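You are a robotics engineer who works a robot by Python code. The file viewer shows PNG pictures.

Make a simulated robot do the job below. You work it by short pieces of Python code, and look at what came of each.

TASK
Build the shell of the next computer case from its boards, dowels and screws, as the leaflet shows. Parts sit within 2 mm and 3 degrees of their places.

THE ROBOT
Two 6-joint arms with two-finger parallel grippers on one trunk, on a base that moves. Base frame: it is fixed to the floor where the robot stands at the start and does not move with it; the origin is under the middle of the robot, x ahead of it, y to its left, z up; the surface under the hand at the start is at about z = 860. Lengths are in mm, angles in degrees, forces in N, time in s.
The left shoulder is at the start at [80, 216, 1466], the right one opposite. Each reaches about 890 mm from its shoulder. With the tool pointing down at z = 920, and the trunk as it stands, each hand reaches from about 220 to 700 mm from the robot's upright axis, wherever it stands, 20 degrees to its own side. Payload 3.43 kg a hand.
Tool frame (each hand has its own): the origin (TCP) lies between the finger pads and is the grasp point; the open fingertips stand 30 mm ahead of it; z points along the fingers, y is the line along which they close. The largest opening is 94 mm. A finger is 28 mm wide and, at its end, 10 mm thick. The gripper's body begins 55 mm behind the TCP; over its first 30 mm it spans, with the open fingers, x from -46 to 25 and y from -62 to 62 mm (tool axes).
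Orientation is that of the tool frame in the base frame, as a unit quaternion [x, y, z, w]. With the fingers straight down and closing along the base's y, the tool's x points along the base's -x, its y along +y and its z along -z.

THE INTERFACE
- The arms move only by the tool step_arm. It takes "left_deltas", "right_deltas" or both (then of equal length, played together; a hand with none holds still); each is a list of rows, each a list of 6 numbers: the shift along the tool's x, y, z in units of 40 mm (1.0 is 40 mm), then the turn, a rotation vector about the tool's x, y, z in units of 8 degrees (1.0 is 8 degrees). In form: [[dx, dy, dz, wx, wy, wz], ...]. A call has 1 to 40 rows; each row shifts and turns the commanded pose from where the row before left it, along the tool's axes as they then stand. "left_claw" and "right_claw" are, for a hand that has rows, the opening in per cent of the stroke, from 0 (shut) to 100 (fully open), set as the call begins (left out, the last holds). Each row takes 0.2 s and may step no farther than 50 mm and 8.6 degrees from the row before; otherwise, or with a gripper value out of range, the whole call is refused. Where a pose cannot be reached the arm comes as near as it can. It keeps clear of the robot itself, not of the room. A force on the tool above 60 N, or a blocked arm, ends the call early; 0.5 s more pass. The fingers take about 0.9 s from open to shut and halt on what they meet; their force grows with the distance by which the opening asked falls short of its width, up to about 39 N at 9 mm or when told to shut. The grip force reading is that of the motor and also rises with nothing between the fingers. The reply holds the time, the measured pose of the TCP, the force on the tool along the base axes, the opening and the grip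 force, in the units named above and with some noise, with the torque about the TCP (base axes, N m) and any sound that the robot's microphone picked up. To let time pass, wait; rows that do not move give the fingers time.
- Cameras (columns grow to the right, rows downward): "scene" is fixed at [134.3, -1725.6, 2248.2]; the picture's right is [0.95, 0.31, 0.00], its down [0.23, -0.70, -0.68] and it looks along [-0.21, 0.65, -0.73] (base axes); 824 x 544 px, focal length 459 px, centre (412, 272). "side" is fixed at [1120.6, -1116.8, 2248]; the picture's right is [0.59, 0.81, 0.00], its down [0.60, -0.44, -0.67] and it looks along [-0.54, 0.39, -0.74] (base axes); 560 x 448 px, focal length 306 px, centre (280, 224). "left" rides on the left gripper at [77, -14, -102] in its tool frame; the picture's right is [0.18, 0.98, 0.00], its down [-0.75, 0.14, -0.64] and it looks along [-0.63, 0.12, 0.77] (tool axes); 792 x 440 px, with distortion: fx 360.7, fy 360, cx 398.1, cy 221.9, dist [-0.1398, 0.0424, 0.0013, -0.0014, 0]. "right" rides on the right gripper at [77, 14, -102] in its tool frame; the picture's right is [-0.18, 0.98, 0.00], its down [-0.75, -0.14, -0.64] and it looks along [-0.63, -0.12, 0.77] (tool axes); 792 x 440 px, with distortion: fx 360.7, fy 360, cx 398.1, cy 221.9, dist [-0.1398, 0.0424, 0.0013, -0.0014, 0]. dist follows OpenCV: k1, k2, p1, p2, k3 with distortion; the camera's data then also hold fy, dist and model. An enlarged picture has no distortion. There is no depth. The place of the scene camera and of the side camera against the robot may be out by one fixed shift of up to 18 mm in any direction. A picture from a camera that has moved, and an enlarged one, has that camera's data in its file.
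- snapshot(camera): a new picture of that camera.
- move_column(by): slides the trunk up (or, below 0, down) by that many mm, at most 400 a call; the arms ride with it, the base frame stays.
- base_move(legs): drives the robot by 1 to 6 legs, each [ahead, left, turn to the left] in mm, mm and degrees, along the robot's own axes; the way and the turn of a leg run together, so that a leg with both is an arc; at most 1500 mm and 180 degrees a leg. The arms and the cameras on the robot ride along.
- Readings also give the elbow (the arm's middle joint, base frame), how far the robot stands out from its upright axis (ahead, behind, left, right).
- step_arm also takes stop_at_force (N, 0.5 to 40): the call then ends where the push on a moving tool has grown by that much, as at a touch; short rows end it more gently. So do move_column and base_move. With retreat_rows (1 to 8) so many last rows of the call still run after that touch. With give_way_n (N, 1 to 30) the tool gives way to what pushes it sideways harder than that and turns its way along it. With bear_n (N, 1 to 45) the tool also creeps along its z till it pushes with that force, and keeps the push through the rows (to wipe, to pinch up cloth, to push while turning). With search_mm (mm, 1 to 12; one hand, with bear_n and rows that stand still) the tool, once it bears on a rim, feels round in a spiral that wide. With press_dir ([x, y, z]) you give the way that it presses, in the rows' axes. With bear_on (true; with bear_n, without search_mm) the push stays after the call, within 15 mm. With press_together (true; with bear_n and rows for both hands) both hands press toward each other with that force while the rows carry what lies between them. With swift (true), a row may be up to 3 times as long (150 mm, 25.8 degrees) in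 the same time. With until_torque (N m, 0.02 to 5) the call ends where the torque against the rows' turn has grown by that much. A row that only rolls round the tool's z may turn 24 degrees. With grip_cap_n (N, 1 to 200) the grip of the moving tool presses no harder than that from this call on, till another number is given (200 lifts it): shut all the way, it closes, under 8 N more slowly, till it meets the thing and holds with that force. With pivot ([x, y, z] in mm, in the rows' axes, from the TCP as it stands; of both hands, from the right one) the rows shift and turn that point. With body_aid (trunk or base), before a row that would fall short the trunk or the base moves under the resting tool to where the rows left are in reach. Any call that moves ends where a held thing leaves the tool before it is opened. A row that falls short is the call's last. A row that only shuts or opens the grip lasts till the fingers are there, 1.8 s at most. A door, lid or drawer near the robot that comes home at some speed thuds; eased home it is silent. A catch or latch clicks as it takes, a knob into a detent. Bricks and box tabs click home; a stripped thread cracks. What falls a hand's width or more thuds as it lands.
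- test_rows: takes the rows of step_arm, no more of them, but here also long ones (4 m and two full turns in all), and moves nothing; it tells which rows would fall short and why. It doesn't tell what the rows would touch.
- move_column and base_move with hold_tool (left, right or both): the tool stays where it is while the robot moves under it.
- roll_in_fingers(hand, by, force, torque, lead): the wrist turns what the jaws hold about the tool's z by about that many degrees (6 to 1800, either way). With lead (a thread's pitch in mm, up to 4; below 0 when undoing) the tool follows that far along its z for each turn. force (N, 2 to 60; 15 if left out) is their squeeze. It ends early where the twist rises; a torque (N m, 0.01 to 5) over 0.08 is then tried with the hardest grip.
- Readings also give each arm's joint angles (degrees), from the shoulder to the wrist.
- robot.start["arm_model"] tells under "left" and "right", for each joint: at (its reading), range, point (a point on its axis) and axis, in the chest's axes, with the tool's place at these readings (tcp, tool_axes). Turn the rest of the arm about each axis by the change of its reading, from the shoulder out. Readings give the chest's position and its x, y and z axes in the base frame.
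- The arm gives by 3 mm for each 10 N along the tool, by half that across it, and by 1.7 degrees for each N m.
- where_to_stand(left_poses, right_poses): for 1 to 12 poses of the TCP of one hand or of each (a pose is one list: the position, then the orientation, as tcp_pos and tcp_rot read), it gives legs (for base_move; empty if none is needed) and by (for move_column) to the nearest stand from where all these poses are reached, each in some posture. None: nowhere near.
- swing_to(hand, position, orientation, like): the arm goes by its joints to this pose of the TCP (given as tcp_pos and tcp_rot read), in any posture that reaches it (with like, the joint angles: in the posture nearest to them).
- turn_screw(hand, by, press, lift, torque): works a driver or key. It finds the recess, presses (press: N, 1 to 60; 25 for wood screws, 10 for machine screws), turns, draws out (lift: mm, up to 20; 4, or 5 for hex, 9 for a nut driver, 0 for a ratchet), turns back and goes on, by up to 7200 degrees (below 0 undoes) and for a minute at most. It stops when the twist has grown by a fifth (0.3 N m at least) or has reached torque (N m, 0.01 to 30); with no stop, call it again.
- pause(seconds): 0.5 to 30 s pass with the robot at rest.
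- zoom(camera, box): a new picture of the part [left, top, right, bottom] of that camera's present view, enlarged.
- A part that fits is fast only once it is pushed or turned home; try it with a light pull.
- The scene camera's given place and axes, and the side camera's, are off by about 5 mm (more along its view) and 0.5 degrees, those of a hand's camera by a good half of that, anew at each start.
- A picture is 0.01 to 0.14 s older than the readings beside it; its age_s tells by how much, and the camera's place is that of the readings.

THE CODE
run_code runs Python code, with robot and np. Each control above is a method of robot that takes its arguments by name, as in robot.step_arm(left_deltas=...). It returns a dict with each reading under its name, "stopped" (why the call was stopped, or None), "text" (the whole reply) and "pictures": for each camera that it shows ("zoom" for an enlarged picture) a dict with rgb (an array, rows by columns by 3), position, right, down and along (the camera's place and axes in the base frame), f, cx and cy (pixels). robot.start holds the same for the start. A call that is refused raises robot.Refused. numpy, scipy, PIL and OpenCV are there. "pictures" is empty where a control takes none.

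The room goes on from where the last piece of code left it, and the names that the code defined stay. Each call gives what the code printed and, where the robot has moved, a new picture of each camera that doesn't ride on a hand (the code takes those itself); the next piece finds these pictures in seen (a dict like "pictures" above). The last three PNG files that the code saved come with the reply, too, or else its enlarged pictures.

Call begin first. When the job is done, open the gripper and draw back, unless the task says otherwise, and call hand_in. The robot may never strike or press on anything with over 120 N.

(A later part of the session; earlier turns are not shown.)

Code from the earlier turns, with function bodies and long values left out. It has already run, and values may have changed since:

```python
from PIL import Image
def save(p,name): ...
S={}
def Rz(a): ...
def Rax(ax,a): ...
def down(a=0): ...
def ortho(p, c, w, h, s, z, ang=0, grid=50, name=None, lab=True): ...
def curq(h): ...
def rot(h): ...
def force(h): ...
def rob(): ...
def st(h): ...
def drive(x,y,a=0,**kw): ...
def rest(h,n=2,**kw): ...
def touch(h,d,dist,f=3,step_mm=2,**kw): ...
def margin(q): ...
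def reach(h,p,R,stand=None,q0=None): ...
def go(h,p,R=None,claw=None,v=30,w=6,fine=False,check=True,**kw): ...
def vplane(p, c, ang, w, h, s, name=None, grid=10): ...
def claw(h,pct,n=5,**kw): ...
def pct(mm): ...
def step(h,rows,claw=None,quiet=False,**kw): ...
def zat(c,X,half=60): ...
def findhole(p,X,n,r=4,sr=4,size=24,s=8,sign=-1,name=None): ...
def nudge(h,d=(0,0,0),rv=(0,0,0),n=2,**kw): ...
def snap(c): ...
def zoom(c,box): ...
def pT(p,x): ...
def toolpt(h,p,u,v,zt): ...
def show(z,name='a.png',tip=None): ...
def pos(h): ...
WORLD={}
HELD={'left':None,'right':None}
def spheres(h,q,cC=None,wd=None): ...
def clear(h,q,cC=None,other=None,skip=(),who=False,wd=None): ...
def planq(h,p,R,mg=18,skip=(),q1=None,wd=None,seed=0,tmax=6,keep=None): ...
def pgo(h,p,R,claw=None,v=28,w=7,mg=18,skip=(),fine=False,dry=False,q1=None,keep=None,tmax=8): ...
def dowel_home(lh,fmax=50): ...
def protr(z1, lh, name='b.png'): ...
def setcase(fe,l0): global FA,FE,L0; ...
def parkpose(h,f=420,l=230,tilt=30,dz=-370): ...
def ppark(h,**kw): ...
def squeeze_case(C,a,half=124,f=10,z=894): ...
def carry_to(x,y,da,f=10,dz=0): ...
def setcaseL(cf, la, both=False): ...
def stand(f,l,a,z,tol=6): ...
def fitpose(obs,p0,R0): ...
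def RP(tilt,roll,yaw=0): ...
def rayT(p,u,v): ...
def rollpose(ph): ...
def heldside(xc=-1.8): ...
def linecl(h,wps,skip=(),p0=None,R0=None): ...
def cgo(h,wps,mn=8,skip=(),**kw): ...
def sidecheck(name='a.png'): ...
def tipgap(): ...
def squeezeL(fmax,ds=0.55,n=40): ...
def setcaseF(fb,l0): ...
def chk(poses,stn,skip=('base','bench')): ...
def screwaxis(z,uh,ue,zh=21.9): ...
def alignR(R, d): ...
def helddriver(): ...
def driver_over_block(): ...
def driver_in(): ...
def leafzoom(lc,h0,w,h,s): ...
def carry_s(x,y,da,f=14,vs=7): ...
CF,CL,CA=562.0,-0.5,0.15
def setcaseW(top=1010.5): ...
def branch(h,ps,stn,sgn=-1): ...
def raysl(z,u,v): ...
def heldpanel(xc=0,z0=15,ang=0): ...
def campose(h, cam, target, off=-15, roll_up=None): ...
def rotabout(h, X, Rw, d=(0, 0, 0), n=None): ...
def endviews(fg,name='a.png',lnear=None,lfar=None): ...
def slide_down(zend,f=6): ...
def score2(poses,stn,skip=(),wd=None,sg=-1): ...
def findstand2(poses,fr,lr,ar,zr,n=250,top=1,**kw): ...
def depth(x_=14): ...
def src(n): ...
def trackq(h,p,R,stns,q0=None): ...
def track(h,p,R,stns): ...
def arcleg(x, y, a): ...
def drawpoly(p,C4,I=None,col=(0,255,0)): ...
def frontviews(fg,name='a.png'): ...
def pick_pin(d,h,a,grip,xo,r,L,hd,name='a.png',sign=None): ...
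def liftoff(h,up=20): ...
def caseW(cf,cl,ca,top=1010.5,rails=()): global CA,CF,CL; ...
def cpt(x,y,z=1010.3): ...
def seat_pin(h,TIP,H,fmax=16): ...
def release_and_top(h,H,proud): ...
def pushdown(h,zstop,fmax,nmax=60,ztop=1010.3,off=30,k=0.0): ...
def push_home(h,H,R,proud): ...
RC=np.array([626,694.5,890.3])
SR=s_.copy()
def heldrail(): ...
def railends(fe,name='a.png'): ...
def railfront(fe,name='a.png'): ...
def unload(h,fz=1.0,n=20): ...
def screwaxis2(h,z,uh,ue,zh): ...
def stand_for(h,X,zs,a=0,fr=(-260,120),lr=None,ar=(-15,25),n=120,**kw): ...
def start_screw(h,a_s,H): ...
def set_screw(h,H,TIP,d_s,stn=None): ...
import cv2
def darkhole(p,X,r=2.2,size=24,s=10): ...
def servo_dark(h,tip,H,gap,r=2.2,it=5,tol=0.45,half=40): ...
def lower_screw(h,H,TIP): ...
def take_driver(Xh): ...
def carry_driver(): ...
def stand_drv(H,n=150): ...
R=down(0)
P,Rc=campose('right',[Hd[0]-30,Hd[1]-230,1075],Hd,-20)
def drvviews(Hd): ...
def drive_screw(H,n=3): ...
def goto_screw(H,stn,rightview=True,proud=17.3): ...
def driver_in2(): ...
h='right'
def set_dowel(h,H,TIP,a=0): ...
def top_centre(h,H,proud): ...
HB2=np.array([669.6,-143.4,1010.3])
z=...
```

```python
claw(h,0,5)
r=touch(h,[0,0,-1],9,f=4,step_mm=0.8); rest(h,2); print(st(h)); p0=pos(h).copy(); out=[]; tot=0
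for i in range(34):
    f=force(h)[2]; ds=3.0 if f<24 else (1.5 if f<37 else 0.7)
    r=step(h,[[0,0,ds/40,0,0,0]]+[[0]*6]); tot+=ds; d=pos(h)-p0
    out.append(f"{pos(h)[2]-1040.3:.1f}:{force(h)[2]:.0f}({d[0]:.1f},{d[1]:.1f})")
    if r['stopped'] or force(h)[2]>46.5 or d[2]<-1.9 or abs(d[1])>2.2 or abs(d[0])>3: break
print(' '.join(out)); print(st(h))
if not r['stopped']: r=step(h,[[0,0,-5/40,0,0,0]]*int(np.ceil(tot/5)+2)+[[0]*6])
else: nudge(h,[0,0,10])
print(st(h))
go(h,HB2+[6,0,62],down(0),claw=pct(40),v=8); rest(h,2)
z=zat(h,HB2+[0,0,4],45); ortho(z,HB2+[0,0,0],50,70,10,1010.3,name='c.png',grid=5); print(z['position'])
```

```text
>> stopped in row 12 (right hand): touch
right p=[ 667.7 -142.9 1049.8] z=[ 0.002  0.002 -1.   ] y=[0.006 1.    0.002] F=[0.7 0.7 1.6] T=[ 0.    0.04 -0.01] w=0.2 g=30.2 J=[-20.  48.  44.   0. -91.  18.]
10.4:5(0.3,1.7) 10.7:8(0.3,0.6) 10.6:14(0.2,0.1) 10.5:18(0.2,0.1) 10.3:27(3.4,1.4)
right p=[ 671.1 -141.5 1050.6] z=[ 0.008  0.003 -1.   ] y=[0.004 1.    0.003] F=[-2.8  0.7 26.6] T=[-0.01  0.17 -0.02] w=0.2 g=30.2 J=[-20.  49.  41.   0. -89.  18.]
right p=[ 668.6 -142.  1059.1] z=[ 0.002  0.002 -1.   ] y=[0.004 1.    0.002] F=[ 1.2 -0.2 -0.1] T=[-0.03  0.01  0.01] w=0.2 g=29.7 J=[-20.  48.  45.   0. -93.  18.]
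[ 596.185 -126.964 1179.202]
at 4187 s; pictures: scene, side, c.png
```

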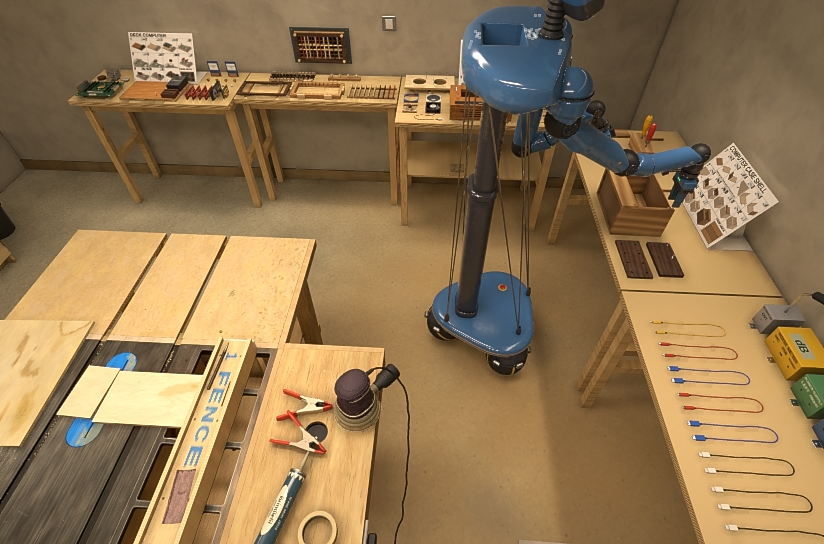

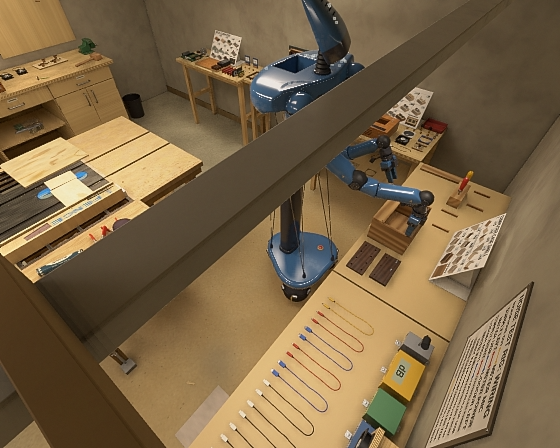

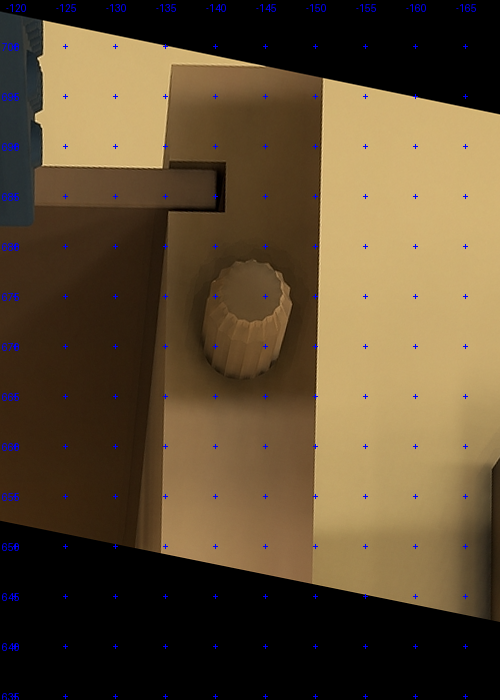

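```python
HB2=np.array([670.4,-142.8,1010.3]); claw(h,pct(30),2)
go(h,HB2+[2,0,30+9.9+5],down(0),v=5); rest(h,2)
for i in range(4):
    z=zat(h,HB2+[0,0,6],40); X,rr,I=findhole(z,HB2+[0,0,10],[0,0,1],r=2.8,sr=2.0,sign=None); z['I']=I
    e=X-pT(z,[1.5,-0.2,30]); print('  top',X.round(1),round(rr,2),e.round(2))
    if np.hypot(e[0]*0.4,e[1])<0.45 or abs(rr-2.8)>0.15: break
    nudge(h,[0.8*e[0],0.8*e[1],0],n=3)
claw(h,0,5)
r=touch(h,[0,0,-1],9,f=4,step_mm=0.8); rest(h,2); print(st(h))
BOX=[330,95,450,162]
def edgeu():
    z=zoom(h,BOX); g=np.asarray(z['rgb']).astype(float)[20:60,:,1].mean(0); d=-np.diff(cv2.GaussianBlur(g[None],(0,0),2)[0]); return float(np.argmax(d)),z
u0,z=edgeu(); show(z,'a.png'); print(u0, z['f'])
```

```text
top [ 669.1 -142.9 1020.3] 2.82 [-2.53  0.29 -4.03]
  top [ 669.4 -142.9 1020.3] 2.85 [ 0.02 -0.88 -4.98]
  top [ 669.4 -144.7 1020.3] 2.86 [-0.56  0.15 -5.13]
  >> stopped in row 12 (right hand): touch
right p=[ 671.7 -142.9 1050.2] z=[-0.007  0.005 -1.   ] y=[-0.002  1.     0.005] F=[0.3 0.7 0.8] T=[-0.02  0.01  0.02] w=0.1 g=30.5 J=[-19.  50.  40.   0. -90.  17.]
326.0 2275.4
at 4197 s; pictures: scene, side, a.png
```

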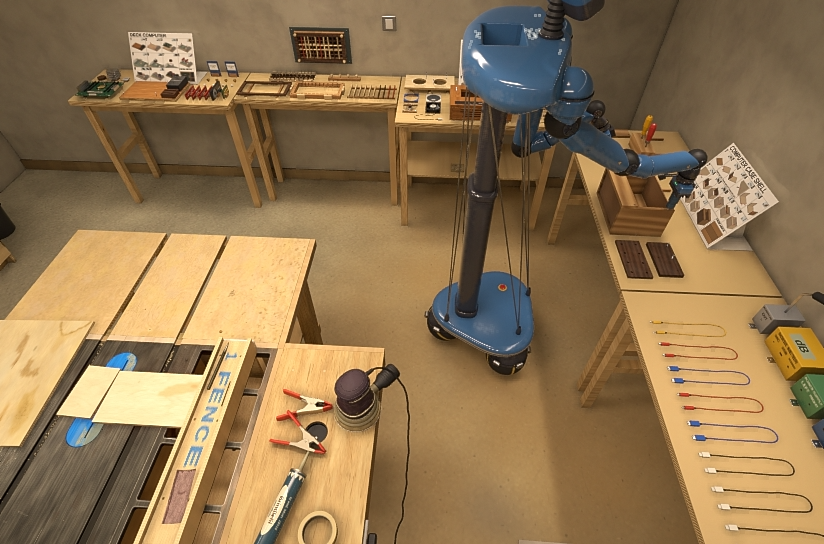

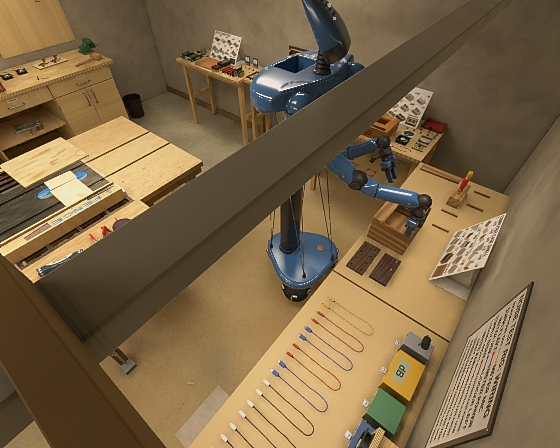

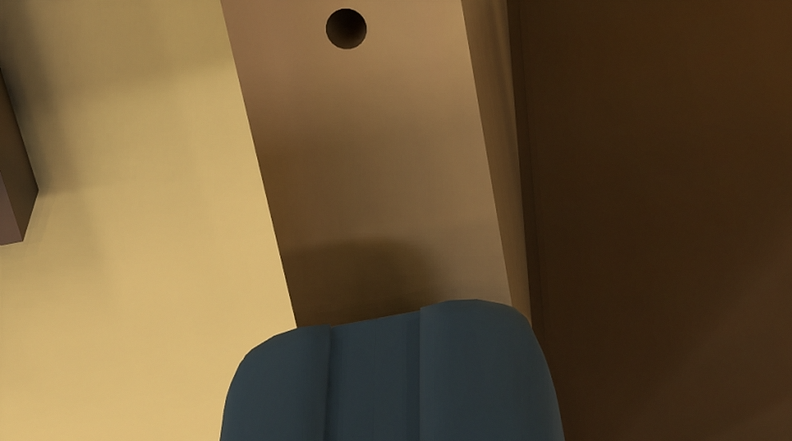

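```python
BOX=[330,80,450,147]
def pilot():
    z=zoom(h,BOX); g=np.asarray(z['rgb']).astype(float)[:260,250:450,0]; m=g<0.55*np.median(g); n,lab,stats,cen=cv2.connectedComponentsWithStats(m.astype(np.uint8)); k=1+np.argmax(stats[1:,4])
    return np.array([cen[k][0]+250,cen[k][1]]),z
c0,z=pilot(); pt=toolpt(h,z,c0[0],c0[1],39.9); print(c0,'dowel in tool frame',pt+[-25,-0.4,0])
out=[]; tot=0; z0=pos(h)[2]
if abs(pt[1]-0.4)<1.3:
    for i in range(34):
        f=force(h)[2]; ds=3.0 if f<24 else (1.5 if f<37 else 0.7)
        r=step(h,[[0,0,ds/40,0,0,0]]+[[0]*6]); tot+=ds; c,z=pilot(); d=(c-c0)/16
        out.append(f"{pos(h)[2]-1040.3:.1f}:{force(h)[2]:.0f}({d[1]:.1f},{d[0]:.1f})")
        if r['stopped'] or force(h)[2]>46.5 or abs(d[0])>1.3 or abs(d[1])>4.5: break
    print(' '.join(out)); print(st(h))
    if not r['stopped']: r=step(h,[[0,0,-5/40,0,0,0]]*int(np.ceil(tot/5)+2)+[[0]*6])
    else: nudge(h,[0,0,10])
    print(st(h))
    go(h,HB2+[6,0,62],down(0),claw=pct(40),v=8); rest(h,2)
    z=zat(h,HB2+[0,0,4],45); ortho(z,HB2+[0,0,0],50,70,10,1010.3,name='c.png',grid=5); print(z['position'])
```

```text
[346.321 128.399] dowel in tool frame [ 3.035 -0.142 39.9  ]
9.9:6(-0.1,-0.4) 9.8:8(-0.1,-0.4) 9.8:16(-1.5,-1.0) 9.7:20(-1.4,-1.0) 9.7:26(-1.5,-1.1) 9.4:26(-2.8,-0.7) 9.4:30(-3.4,-1.1) 9.6:34(-3.8,-1.1) 10.2:37(-3.4,0.2) 10.2:39(-3.4,0.2) 10.2:40(-3.3,-0.2) 10.2:40(-2.8,0.1) 9.0:41(-3.0,-1.5)
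right p=[ 674.4 -141.4 1049.3] z=[ 0.009  0.005 -1.   ] y=[-0.002  1.     0.005] F=[ 1.5 -3.3 41.4] T=[-0.06  0.28  0.  ] w=0.1 g=30.4 J=[-19.  51.  36.   0. -87.  17.]
right p=[ 672.4 -143.8 1060.5] z=[-0.003  0.004 -1.   ] y=[-0.002  1.     0.005] F=[-0.1 -0.4  0.2] T=[ 0.02  0.   -0.01] w=0.1 g=30.4 J=[-19.  49.  43.   0. -92.  17.]
[ 594.914 -125.484 1178.186]
at 4207 s; pictures: scene, side, c.png
```

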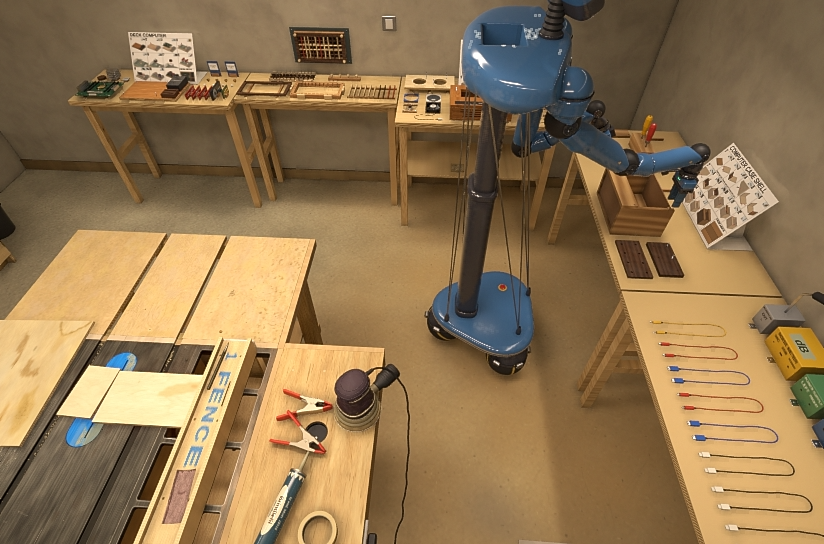

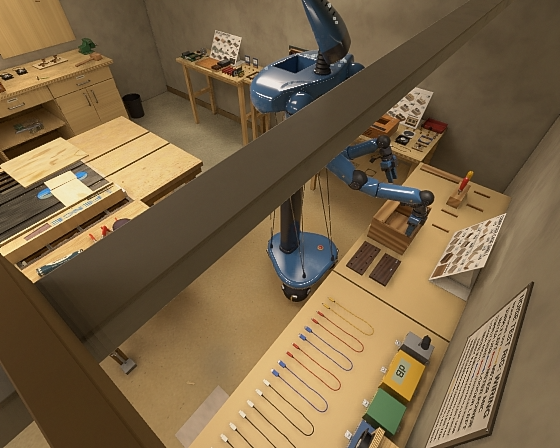

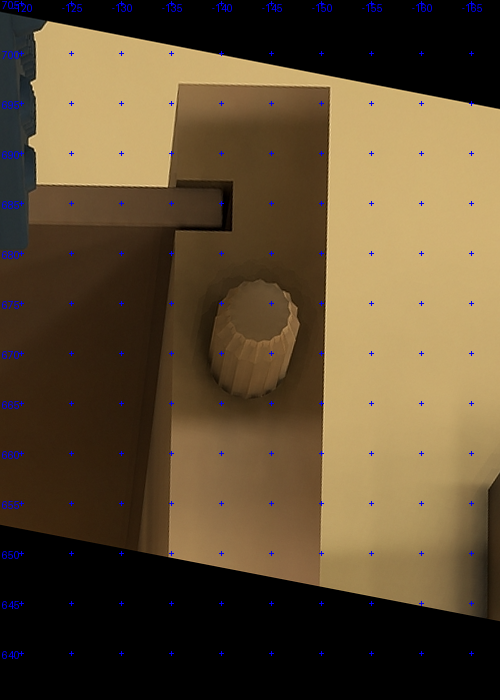

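```python
HB2=np.array([669.8,-142.9,1010.3]); claw(h,pct(30),2)
go(h,HB2+[-1,0,30+9.9+4],down(0),v=5); claw(h,0,5)
for i in range(5):
    c,z=pilot(); zt=pos(h)[2]-1010.3; pt=toolpt(h,z,c[0],c[1],zt)+[-25,-0.4,0]; print('dowel in tool frame',pt.round(2))
    e=rot(h)@np.array([pt[0]+0.5,pt[1]-0.2,0])
    if abs(e[0])<1.0 and abs(e[1])<0.5: break
    nudge(h,[0.8*e[0],0.8*e[1],0],n=3)
r=touch(h,[0,0,-1],9,f=4,step_mm=0.8); rest(h,2); print(st(h))
c0,z=pilot(); pt=toolpt(h,z,c0[0],c0[1],39.8)+[-25,-0.4,0]; print('dowel in tool frame',pt.round(2))
out=[]; tot=0; bad=0
if abs(pt[1])<1.3:
    for i in range(30):
        f=force(h)[2]; ds=3.0 if f<24 else (1.5 if f<40 else 0.8)
        r=step(h,[[0,0,ds/40,0,0,0]]+[[0]*6]); tot+=ds; c,z=pilot(); y=pt[1]+(c-c0)[0]/16
        out.append(f"{pos(h)[2]-1040.3:.1f}:{force(h)[2]:.0f}({y:.1f})")
        if r['stopped'] or force(h)[2]>46.5 or abs(y)>2.4: break
    print(' '.join(out)); print(st(h))
    if not r['stopped']: r=step(h,[[0,0,-5/40,0,0,0]]*int(np.ceil(tot/5)+2)+[[0]*6])
    else: nudge(h,[0,0,10])
    print(st(h))
    go(h,HB2+[6,0,62],down(0),claw=pct(40),v=8); rest(h,2)
    z=zat(h,HB2+[0,0,4],45); ortho(z,HB2+[0,0,0],50,70,10,1010.3,name='c.png',grid=5); print(z['position'])
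```

```text
dowel in tool frame [-0.21 -0.71 44.4 ]
dowel in tool frame [-0.19 -0.72 44.4 ]
dowel in tool frame [ 0.42  0.35 44.  ]
  >> stopped in row 10 (right hand): touch
right p=[ 667.1 -143.8 1050.5] z=[-0.002 -0.002 -1.   ] y=[ 0.004  1.    -0.002] F=[0.8 0.1 1. ] T=[ 0.02 -0.01 -0.01] w=0.2 g=30.1 J=[-20.  48.  43.   0. -91.  18.]
dowel in tool frame [-0.27  0.12 39.8 ]
  >> stops so far: 7, the hardest at 111 N | stopped in row 2 (right hand): the force on the tool passed its limit at 111 N (the readings are from after the stop); the commanded pose is now the measured one
9.3:6(0.4) 9.3:10(0.3) 9.2:16(0.0) 8.6:21(1.1) 10.3:25(0.0) 10.3:27(-0.1) 10.3:32(-0.2) 10.2:35(-0.2) 10.2:36(-0.3) 10.2:38(-0.5) 7.7:41(-1.4) 8.6:42(-1.3) 9.0:2(5.1)
right p=[ 676.3 -137.  1049.3] z=[ 0.005  0.009 -1.   ] y=[0.002 1.    0.009] F=[-0.   3.   2.2] T=[-0.1   0.09 -0.07] w=6.8 g=0.1 J=[-20.  50.  39.   0. -89.  18.]
right p=[ 674.3 -139.  1056.1] z=[ 0.009  0.007 -1.   ] y=[0.002 1.    0.007] F=[1.  0.8 0.6] T=[-0.02  0.01  0.01] w=0.0 g=0.0 J=[-20.  49.  42.   0. -90.  18.]
[ 595.75  -127.486 1177.526]
at 4226 s; hardest force stop 111 N; pictures: scene, side, c.png
```

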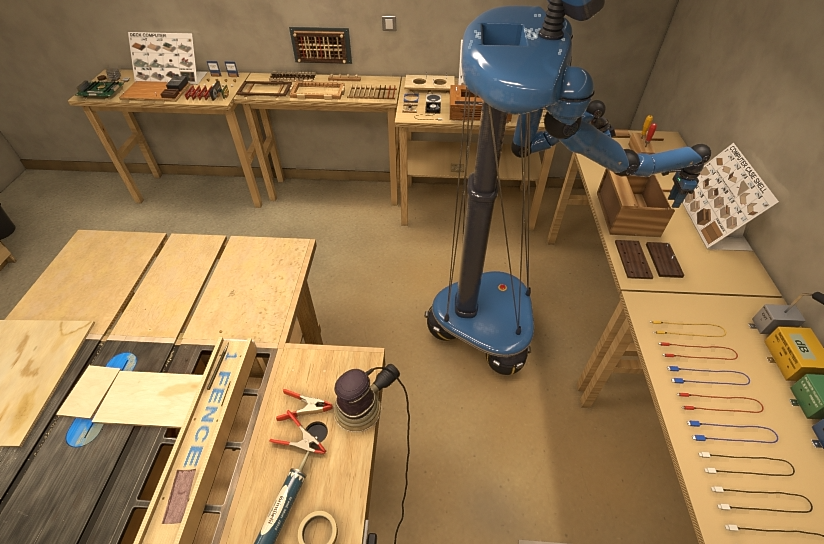

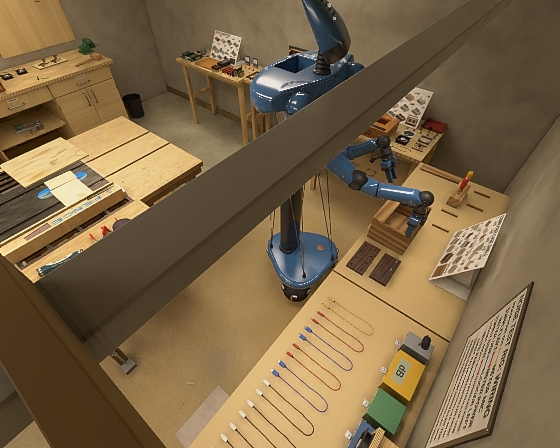

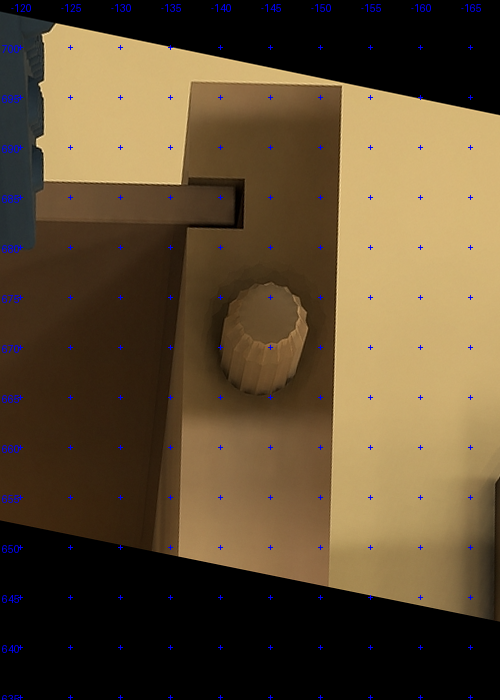

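```python
A_=np.array([675.6,142.5]); c_=np.array([669.4,-143.8,0])-Rz(-1.3)@np.array([83.5,-142.5,0]); caseW(c_[0],c_[1],-1.3,top=1019,rails=(-1,)); print(CF,CL)
go('right',pos('right')+[0,0,20],v=10); ppark('right',claw=pct(36))
stand(*SR); h='left'
pgo('left',RC+[0,0,95],down(1),claw=100); rest('left',2)
p=snap('left'); save(p,'a.png'); ortho(p,[680,696,875],120,240,4,875.3,name='b.png',grid=10)
```

```text
589.154437155676 0.5577141818117468
drive None  [ 76.1 276.8   6.1]
at 4237 s; pictures: scene, side, a.png, b.png
```

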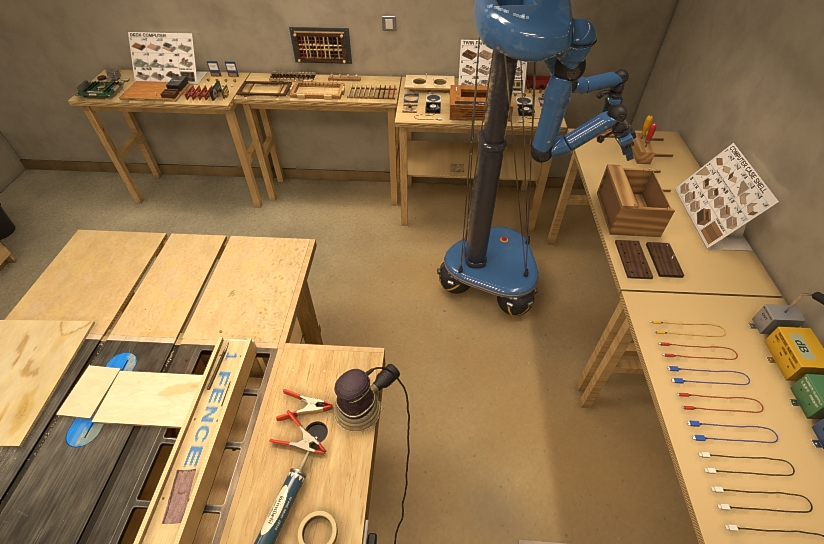

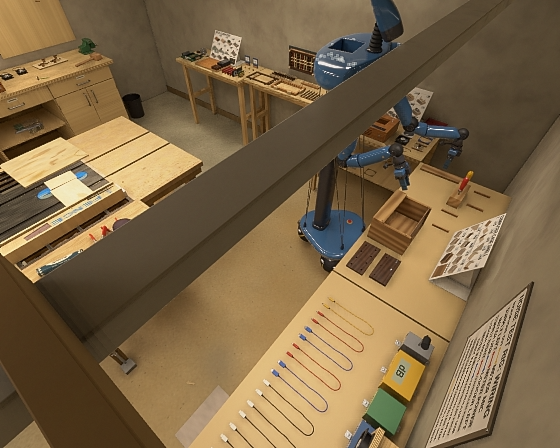

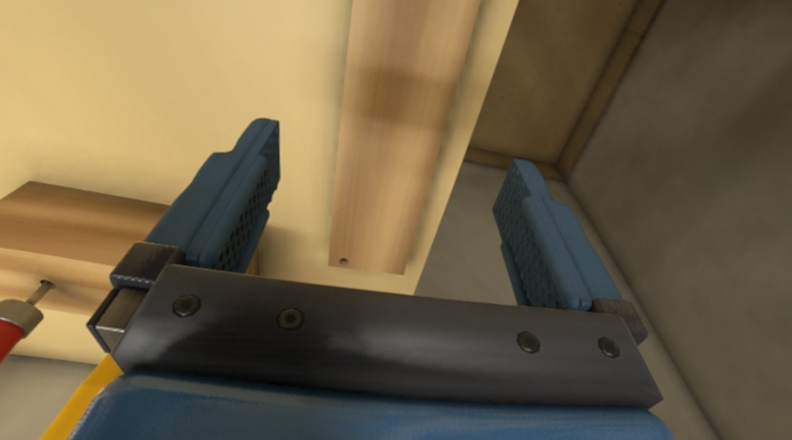

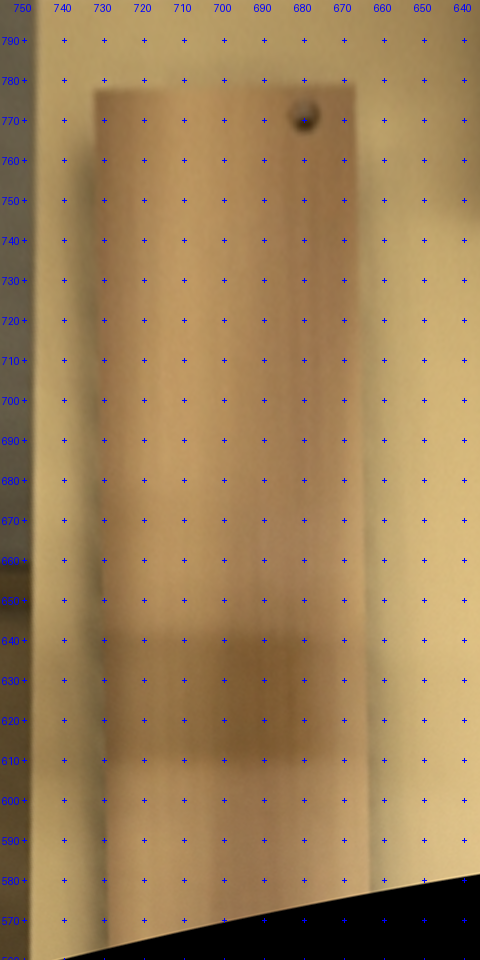

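```python
go(h,[627.5,696.3,920],down(1.0),v=15,fine=True)
go(h,[627.5,696.3,894.3],down(1.0),v=5,fine=0.6,stop_at_force=6); print(st(h))
claw(h,pct(74),3); claw(h,pct(68),2); claw(h,0,5); print(st(h)); ZR=pos(h)[2]-860.3
go(h,pos(h)+[0,0,12],v=3,stop_at_force=8); rest(h,3); print(st(h)); save(snap(h),'a.png')
HELD['left']=heldrail(); WORLD.pop('rails',None)
cgo(h,[([626,697,1000],down(1))],mn=3,v=12)
XB=cpt(77.5,0); print(XB,ZR)
BE=CF+110
poses=[('left',XB+[0,0,ZR+30],down(-91)),('left',XB+[0,0,ZR],down(-91)),('right',)+campose('right',[385,-60,1075],[XB[0],0,1020],-22),('right',)+campose('right',[XB[0],-350,1035],[XB[0],-150,1018],-18)]
s_=findstand2(poses,(-60,160),(-250,100),(-20,25),(1440,1503),n=150,skip=('sideA','sideB','pback','base'),wd=70); SBk=s_.copy()
```

```text
left p=[627.8 696.5 893.9] z=[-0.006 -0.001 -1.   ] y=[-0.02   1.    -0.001] F=[ 0.2 -1.3 -0.1] T=[0.03 0.02 0.  ] w=93.5 g=0.0 J=[ 15.  36.  38.   0. -74. -20.]
left p=[628.  696.4 893.7] z=[ 0.  0. -1.] y=[-0.018  1.     0.   ] F=[0.4 1.  0.5] T=[-0.   -0.05  0.05] w=64.5 g=39.1 J=[ 15.  35.  39.   0. -74. -20.]
left p=[627.7 697.4 907.5] z=[ 0.  0. -1.] y=[-0.018  1.     0.   ] F=[ 0.1 -0.3 -0.7] T=[ 0.02  0.   -0.01] w=64.5 g=39.3 J=[ 16.  34.  44.   0. -77. -21.]
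  clearance [(20, 'bench', 18)]
[ 666.634   -1.201 1010.3  ] 33.40000000000009
19.6 [  14. -248.   10. 1503.]
      ([-8, 47, 48, 0, -95, -93], 78, 'railF')
      ([-8, 48, 41, 0, -89, -93], 69, 'railF')
      ([-50, 10, 93, -48, -62, 54], 24, 'body')
      ([5, 37, 44, 65, -82, -96], 108, 'railF')
at 4255 s; pictures: scene, side, a.png
```

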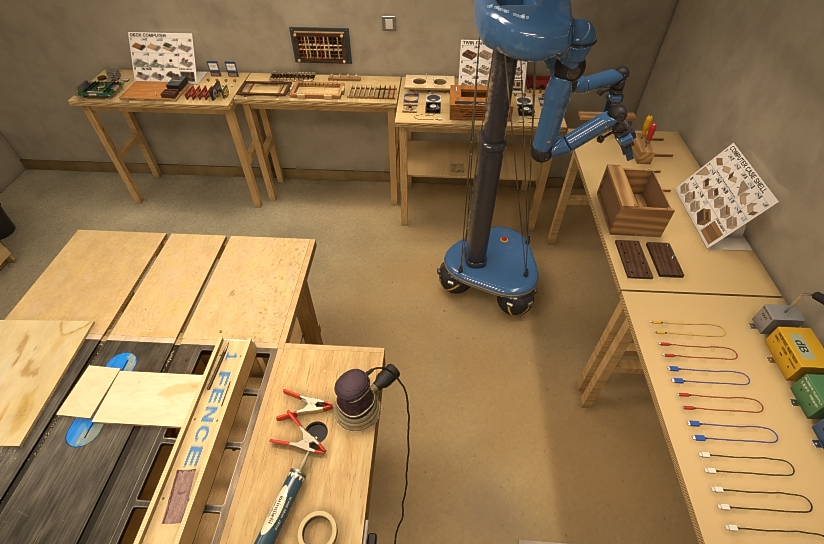

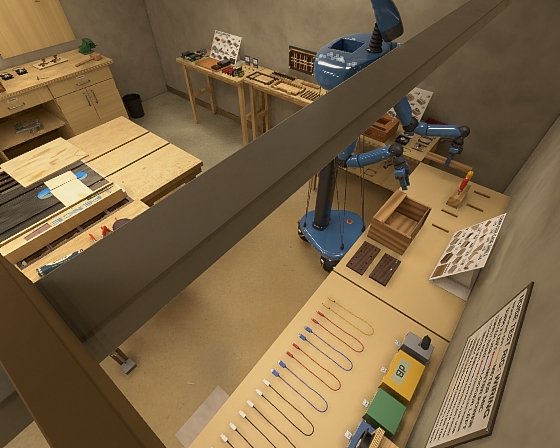

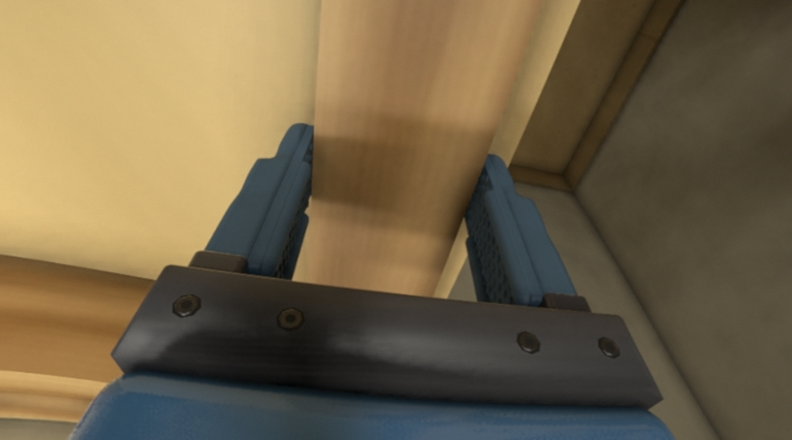

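```python
cgo(h,[([650,660,1075],down(-3)),([668,600,1087],down(-84))],mn=15,v=14,w=5)
stand(*SBk); print(rob(),S['chest position'],pos(h))
cgo(h,[(XB+[0,0,ZR+36],down(-90+CA))],mn=8,v=14,w=4,fine=True); rest(h,2); print(st(h))
P,R=campose('right',[385,-60,1062],[XB[0],0,1025],-22)
pgo('right',P,R,claw=pct(12)); rest('right',2)
p=snap('right'); save(p,'b.png'); vplane(p,cpt(45,0,1030),CA,340,100,3,'a.png',grid=10)
```

```text
clearance [(43, 'ltable', 7), (-17, 'yellow', 6)]
Traceback (most recent call last):
  File "code366", line 1, in <module>
    cgo(h,[([650,660,1075],down(-3)),([668,600,1087],down(-84))],mn=15,v=14,w=5)
    ~~~^^^^^^^^^^^^^^^^^^^^^^^^^^^^^^^^^^^^^^^^^^^^^^^^^^^^^^^^^^^^^^^^^^^^^^^^^
  File "code192", line 14, in cgo
    if min(x[0] for x in o)<mn or min(x[2] for x in o)<1: raise Stop('not clear')
                                                          ^^^^^^^^^^^^^^^^^^^^^^^
Stop: not clear
at 4255 s; pictures: none, as the robot has not moved
```

```python
wps=[([580,590,1020],down(0)),([580,580,1020],down(-84)),([668,590,1087],down(-84))]
print(linecl(h,wps),pos('right'))
cgo(h,wps,mn=15,v=14,w=5)
stand(*SBk); print(rob(),S['chest position'],pos(h))
cgo(h,[(XB+[0,0,ZR+36],down(-90+CA))],mn=8,v=14,w=4,fine=True); rest(h,2); print(st(h))
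P,R=campose('right',[385,-60,1062],[XB[0],0,1025],-22)
pgo('right',P,R,claw=pct(12)); rest('right',2)
p=snap('right'); save(p,'b.png'); vplane(p,cpt(45,0,1030),CA,340,100,3,'a.png',grid=10)
```

```text
[(31, 'yellow', 8), (35, 'yellow', 8), (50, 'ltable', 5)] [ 522.586   96.488 1130.3  ]
  clearance [(31, 'yellow', 8), (35, 'yellow', 8), (50, 'ltable', 5)]
drive None  [  17.3 -252.7    9.1]
[  17.323 -252.672    9.1  ] [81.5, -235.8, 1501.4] [ 590.888   94.79  1086.6  ]
  clearance [(26, 'sideA', 6)]
left p=[ 666.5   -1.9 1079.4] z=[ 0.005  0.004 -1.   ] y=[ 1.    -0.028  0.005] F=[ 0.2  0.1 -2.9] T=[-0.   -0.01 -0.01] w=64.5 g=38.7 J=[ -7.  46.  52.  -0. -98. -94.]
at 4278 s; pictures: scene, side, b.png, a.png
```

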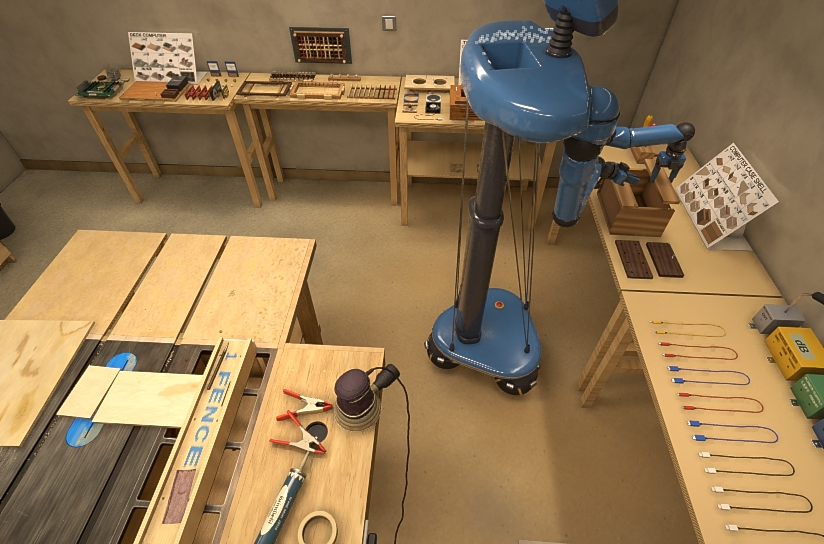

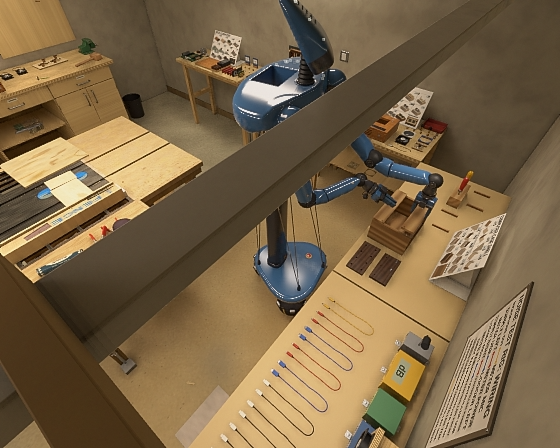

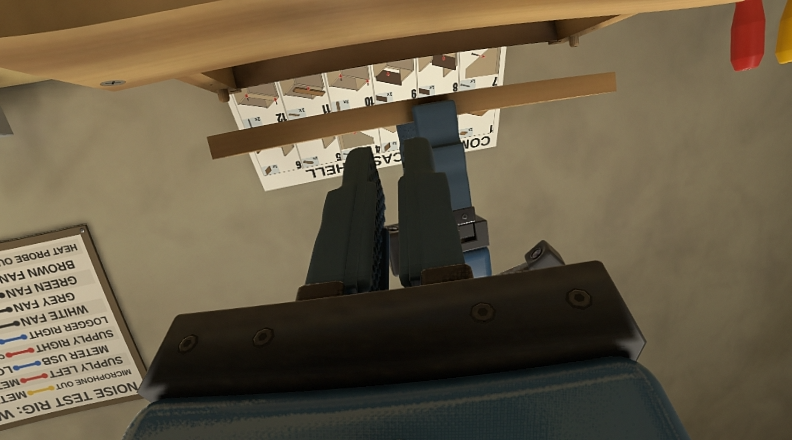

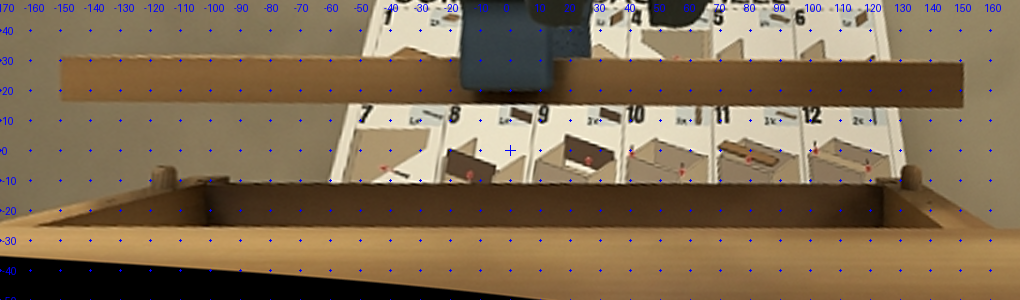

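```python
BEn=cpt(110,-150); BEf=cpt(110,150); print(BEn,BEf)
cam=cpt(122,-350,1000)
pgo('right',*campose('right',cam,cpt(100,-150,1025),-18),claw=pct(70),mg=12); rest('right',2)
z=zat('right',cpt(80,-145,1030),70); Image.fromarray(np.asarray(z['rgb']).astype(np.uint8)).rotate(180).save('b.png')
rotabout('left',pos('left')-[0,0,30],Rax([1,0,0],-0.35),[0,0,-23.5]); print(st('left'))
go('right',pos('right')+[0,0,30],v=10); rest('right',2)
def railendsB(name='a.png'):
    cn=cpt(95,-150,1018); cf=cpt(110,150,1018)
    zn=zat('right',cn,60); zf=zat('right',cf,22)
    A=vplane(zn,cn,90+CA,50,36,16,grid=2); B=vplane(zf,cf,90+CA,30,36,16,grid=2)
    I=Image.new('RGB',(A.width+B.width,A.height)); I.paste(A,(0,0)); I.paste(B,(A.width,0)); I.save(name)
railendsB()
```

```text
[ 695.723 -151.899 1010.3  ] [ 702.529  148.023 1010.3  ]
Traceback (most recent call last):
  File "code368", line 3, in <module>
    pgo('right',*campose('right',cam,cpt(100,-150,1025),-18),claw=pct(70),mg=12); rest('right',2)
    ~~~^^^^^^^^^^^^^^^^^^^^^^^^^^^^^^^^^^^^^^^^^^^^^^^^^^^^^^^^^^^^^^^^^^^^^^^^^
  File "code152", line 77, in pgo
    P_,kind=planq(h,p,R,mg,skip,q1,wd,keep=keep,tmax=tmax); c,C=chest()
            ~~~~~^^^^^^^^^^^^^^^^^^^^^^^^^^^^^^^^^^^^^^^^^
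Stop: right cannot reach [ 708. -231. 1051.] []
at 4278 s; pictures: none, as the robot has not moved
```

```python
good=[]
for zc in (1000,1015,1030,1045):
  for lc in (-310,-330,-350):
    for off in (-18,-10,0):
        cam=cpt(120,lc,zc); P,R=campose('right',cam,cpt(100,-150,1022),off)
        q=reach('right',P,R)
        if q is not None:
            c=clear('right',q,None,spheres('left',curq('left'))[:2],(),True,70)
            if c[0]>10 and q[2]>22 and margin(q)>5: good.append((zc,lc,off,q.round().tolist(),round(c[0]),c[1]))
for g in good: print(g)
```

```text
(1045, -350, 0, [1.0, 50.0, 24.0, -134.0, 76.0, 82.0], 44, 'sideB')
at 4278 s; pictures: none, as the robot has not moved
```

```python
poses=[('left',XB+[0,0,ZR+36],down(-91)),('left',XB+[0,0,ZR-10],down(-91)),('right',)+campose('right',[400,-60,1062],[XB[0],0,1025],-22),('right',)+campose('right',cpt(120,-340,1025),cpt(100,-150,1020),-18),('right',)+campose('right',cpt(120,-340,1000),cpt(100,-150,1025),-18)]
s_=findstand2(poses,(0,120),(-300,-150),(0,30),(1460,1503),n=120,skip=('sideA','sideB','pback','base'),wd=70); print(rob())
```

```text
18.0 [  59. -240.   21. 1501.]
      ([-20, 47, 50, 0, -97, -92], 80, 'railF')
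      ([-20, 48, 39, 0, -88, -92], 68, 'railF')
      ([-46, 0, 104, -54, -66, 61], 37, 'body')
      ([20, 27, 60, 67, -92, -95], 102, 'trays')
      ([22, 29, 49, 75, -92, -103], 76, 'trays')
[  17.174 -252.839    9.1  ]
at 4278 s; pictures: none, as the robot has not moved
```

```python
ppark('right',claw=pct(70))
r=drive(59,-240,21,hold_tool='left'); print(st('left'))
go('left',XB+[0,0,ZR+36],down(-90+CA),v=5,fine=True)
cam=cpt(120,-340,1000)
pgo('right',*campose('right',cam,cpt(100,-150,1025),-18),claw=pct(70),mg=12); rest('right',2)
z=zat('right',cpt(80,-145,1030),70); Image.fromarray(np.asarray(z['rgb']).astype(np.uint8)).rotate(180).save('b.png')
rotabout('left',pos('left')-[0,0,30],Rax([1,0,0],-0.15),[0,0,-22.5]); print(st('left'))
pgo('right',*campose('right',cpt(120,-340,1028),cpt(100,-150,1018),-18),mg=10); rest('right',2)
def railendsB(name='a.png'):
    cn=cpt(95,-150,1018); cf=cpt(110,150,1018)
    zn=zat('right',cn,60); zf=zat('right',cf,22)
    A=vplane(zn,cn,90+CA,50,36,16,grid=2); B=vplane(zf,cf,90+CA,30,36,16,grid=2)
    I=Image.new('RGB',(A.width+B.width,A.height)); I.paste(A,(0,0)); I.paste(B,(A.width,0)); I.save(name)
railendsB()
```

```text
drive None cut short: leg 1 [  15.4 -246.9   19.1]
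left p=[ 665.3   -0.2 1079.1] z=[ 0.001 -0.002 -1.   ] y=[ 1.    -0.028  0.001] F=[-0.2 -0.  -2.1] T=[0.04 0.02 0.03] w=64.5 g=38.6 J=[-17.  60.  24.   0. -84. -93.]
Traceback (most recent call last):
  File "code371", line 5, in <module>
    pgo('right',*campose('right',cam,cpt(100,-150,1025),-18),claw=pct(70),mg=12); rest('right',2)
    ~~~^^^^^^^^^^^^^^^^^^^^^^^^^^^^^^^^^^^^^^^^^^^^^^^^^^^^^^^^^^^^^^^^^^^^^^^^^
  File "code152", line 77, in pgo
    P_,kind=planq(h,p,R,mg,skip,q1,wd,keep=keep,tmax=tmax); c,C=chest()
            ~~~~~^^^^^^^^^^^^^^^^^^^^^^^^^^^^^^^^^^^^^^^^^
Stop: right cannot reach [ 707. -221. 1052.] []
at 4285 s; pictures: scene, side
```

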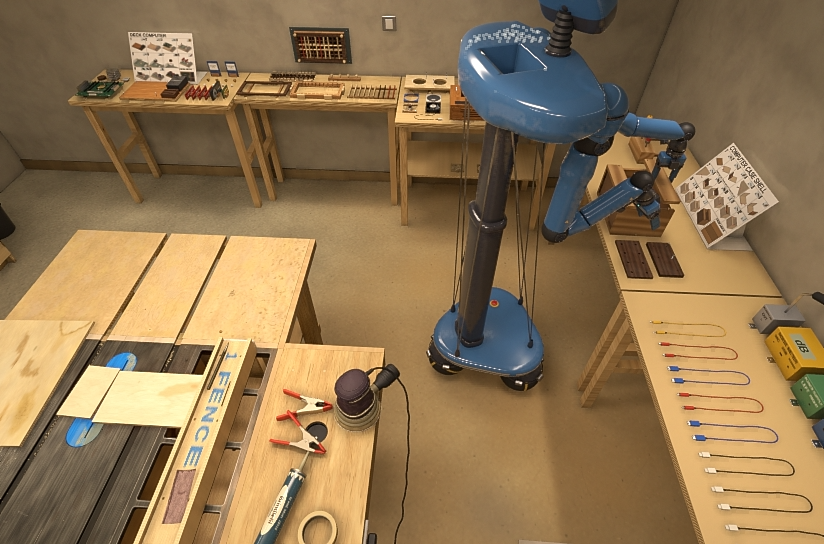

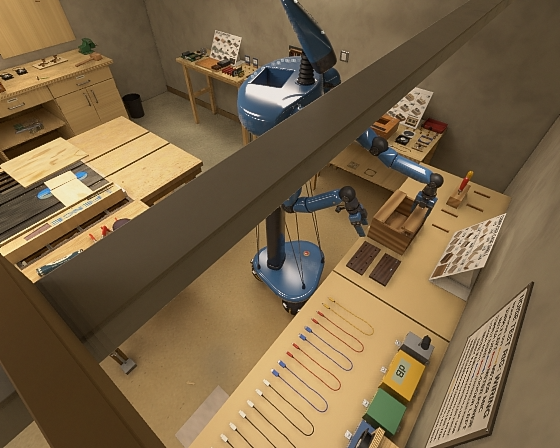

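```python
r=drive(60,-240,rob()[2]+1.5,hold_tool='left'); print(st('left'))
go('left',XB+[0,0,ZR+36],down(-90+CA),v=5,fine=True)
cam=cpt(120,-340,1000)
pgo('right',*campose('right',cam,cpt(100,-150,1025),-18),claw=pct(70),mg=12); rest('right',2)
z=zat('right',cpt(80,-145,1030),70); Image.fromarray(np.asarray(z['rgb']).astype(np.uint8)).rotate(180).save('b.png')
rotabout('left',pos('left')-[0,0,30],Rax([1,0,0],-0.15),[0,0,-22.5]); print(st('left'))
pgo('right',*campose('right',cpt(120,-340,1028),cpt(100,-150,1018),-18),mg=10); rest('right',2)
def railendsB(name='a.png'):
    cn=cpt(95,-150,1018); cf=cpt(110,150,1018)
    zn=zat('right',cn,60); zf=zat('right',cf,22)
    A=vplane(zn,cn,90+CA,50,36,16,grid=2); B=vplane(zf,cf,90+CA,30,36,16,grid=2)
    I=Image.new('RGB',(A.width+B.width,A.height)); I.paste(A,(0,0)); I.paste(B,(A.width,0)); I.save(name)
railendsB()
```

```text
drive None  [  61.7 -245.6   20.4]
left p=[ 665.4   -1.6 1080.7] z=[ 0.003  0.002 -1.   ] y=[ 1.    -0.015  0.003] F=[ 0.6  0.6 -2.1] T=[-0.01 -0.03  0.01] w=64.5 g=39.2 J=[-19.  46.  52.  -0. -98. -92.]
left p=[ 668.     1.1 1055.6] z=[ 0.  0. -1.] y=[ 1.    -0.022  0.   ] F=[ 0.3  0.1 -2.2] T=[-0.02 -0.04  0.02] w=64.5 g=38.9 J=[-19.  47.  47.   0. -94. -92.]
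at 4297 s; pictures: scene, side, b.png, a.png
```

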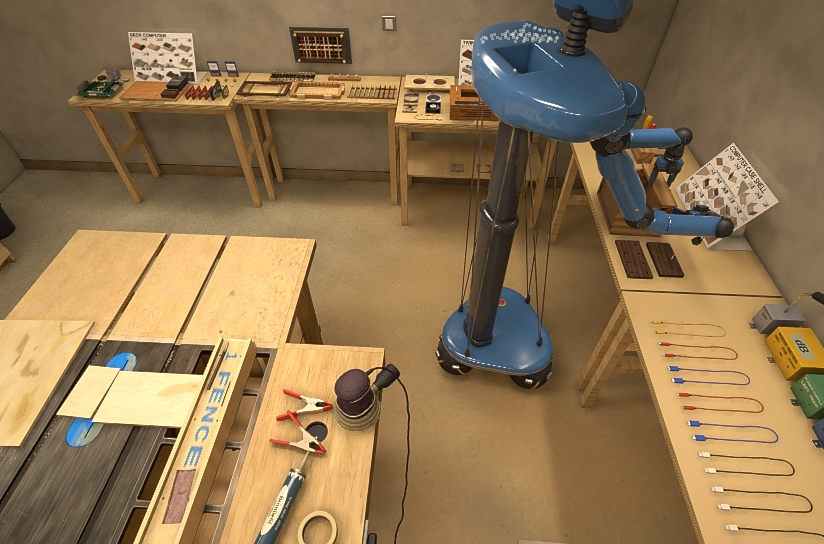

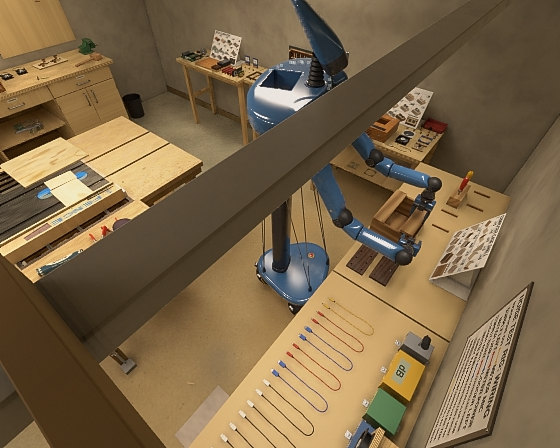

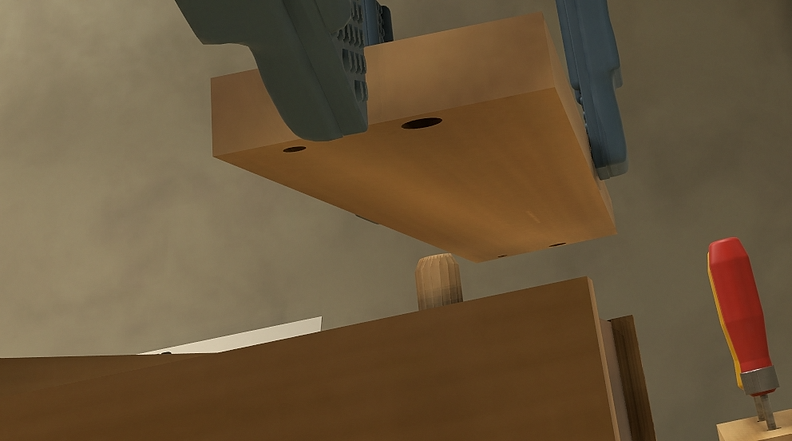

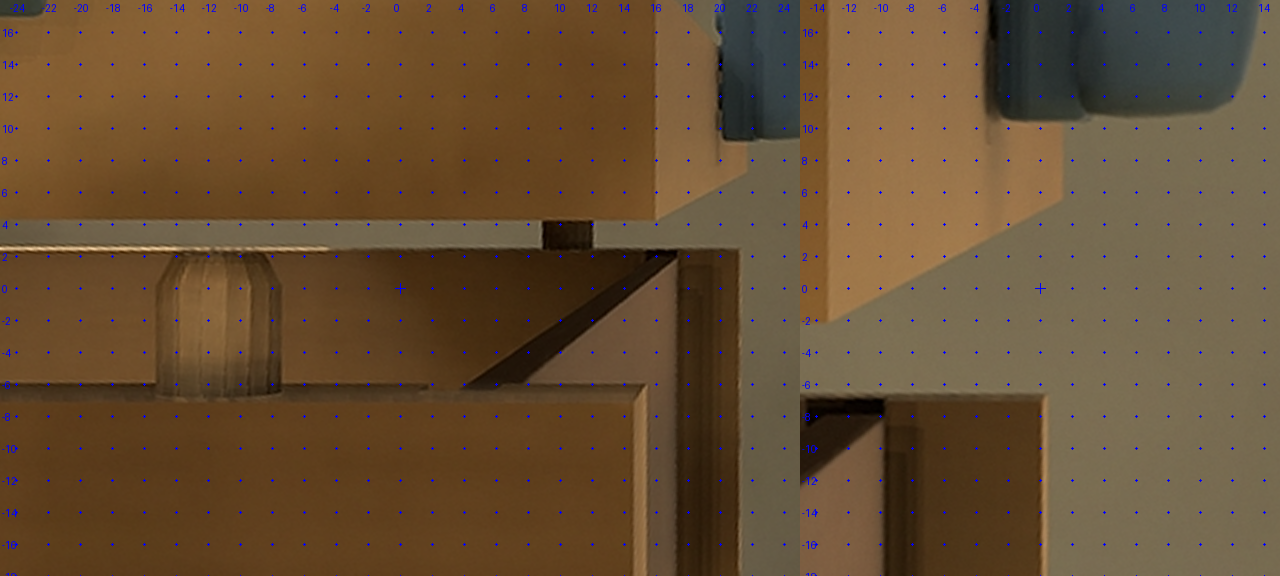

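```python
rotabout('left',pos('left')-[0,0,30],Rax([1,0,0],-0.15)@Rz(-0.08),[-1.1,0,-0.8]); print(st('left')); railendsB('b.png')
pgo('right',*campose('right',cpt(-165,-162,1050),cpt(45,-150,1016),-20),mg=10); rest('right',2)
def railsideB(name='a.png'):
    c=cpt(45,-147,1018); z=zat('right',c,45); vplane(z,c,CA,44,36,18,name,grid=2)
railsideB()
```

```text
left p=[ 665.5    0.6 1055.7] z=[-0.001 -0.008 -1.   ] y=[ 1.    -0.023 -0.001] F=[-0.5  0.2 -2.6] T=[-0.   -0.01  0.  ] w=64.5 g=38.5 J=[-19.  46.  48.   0. -94. -93.]
  right via1 31 rows, tcp box [ 550. -341.  947.] [ 706. -168. 1070.]
at 4305 s; pictures: scene, side, b.png, a.png
```

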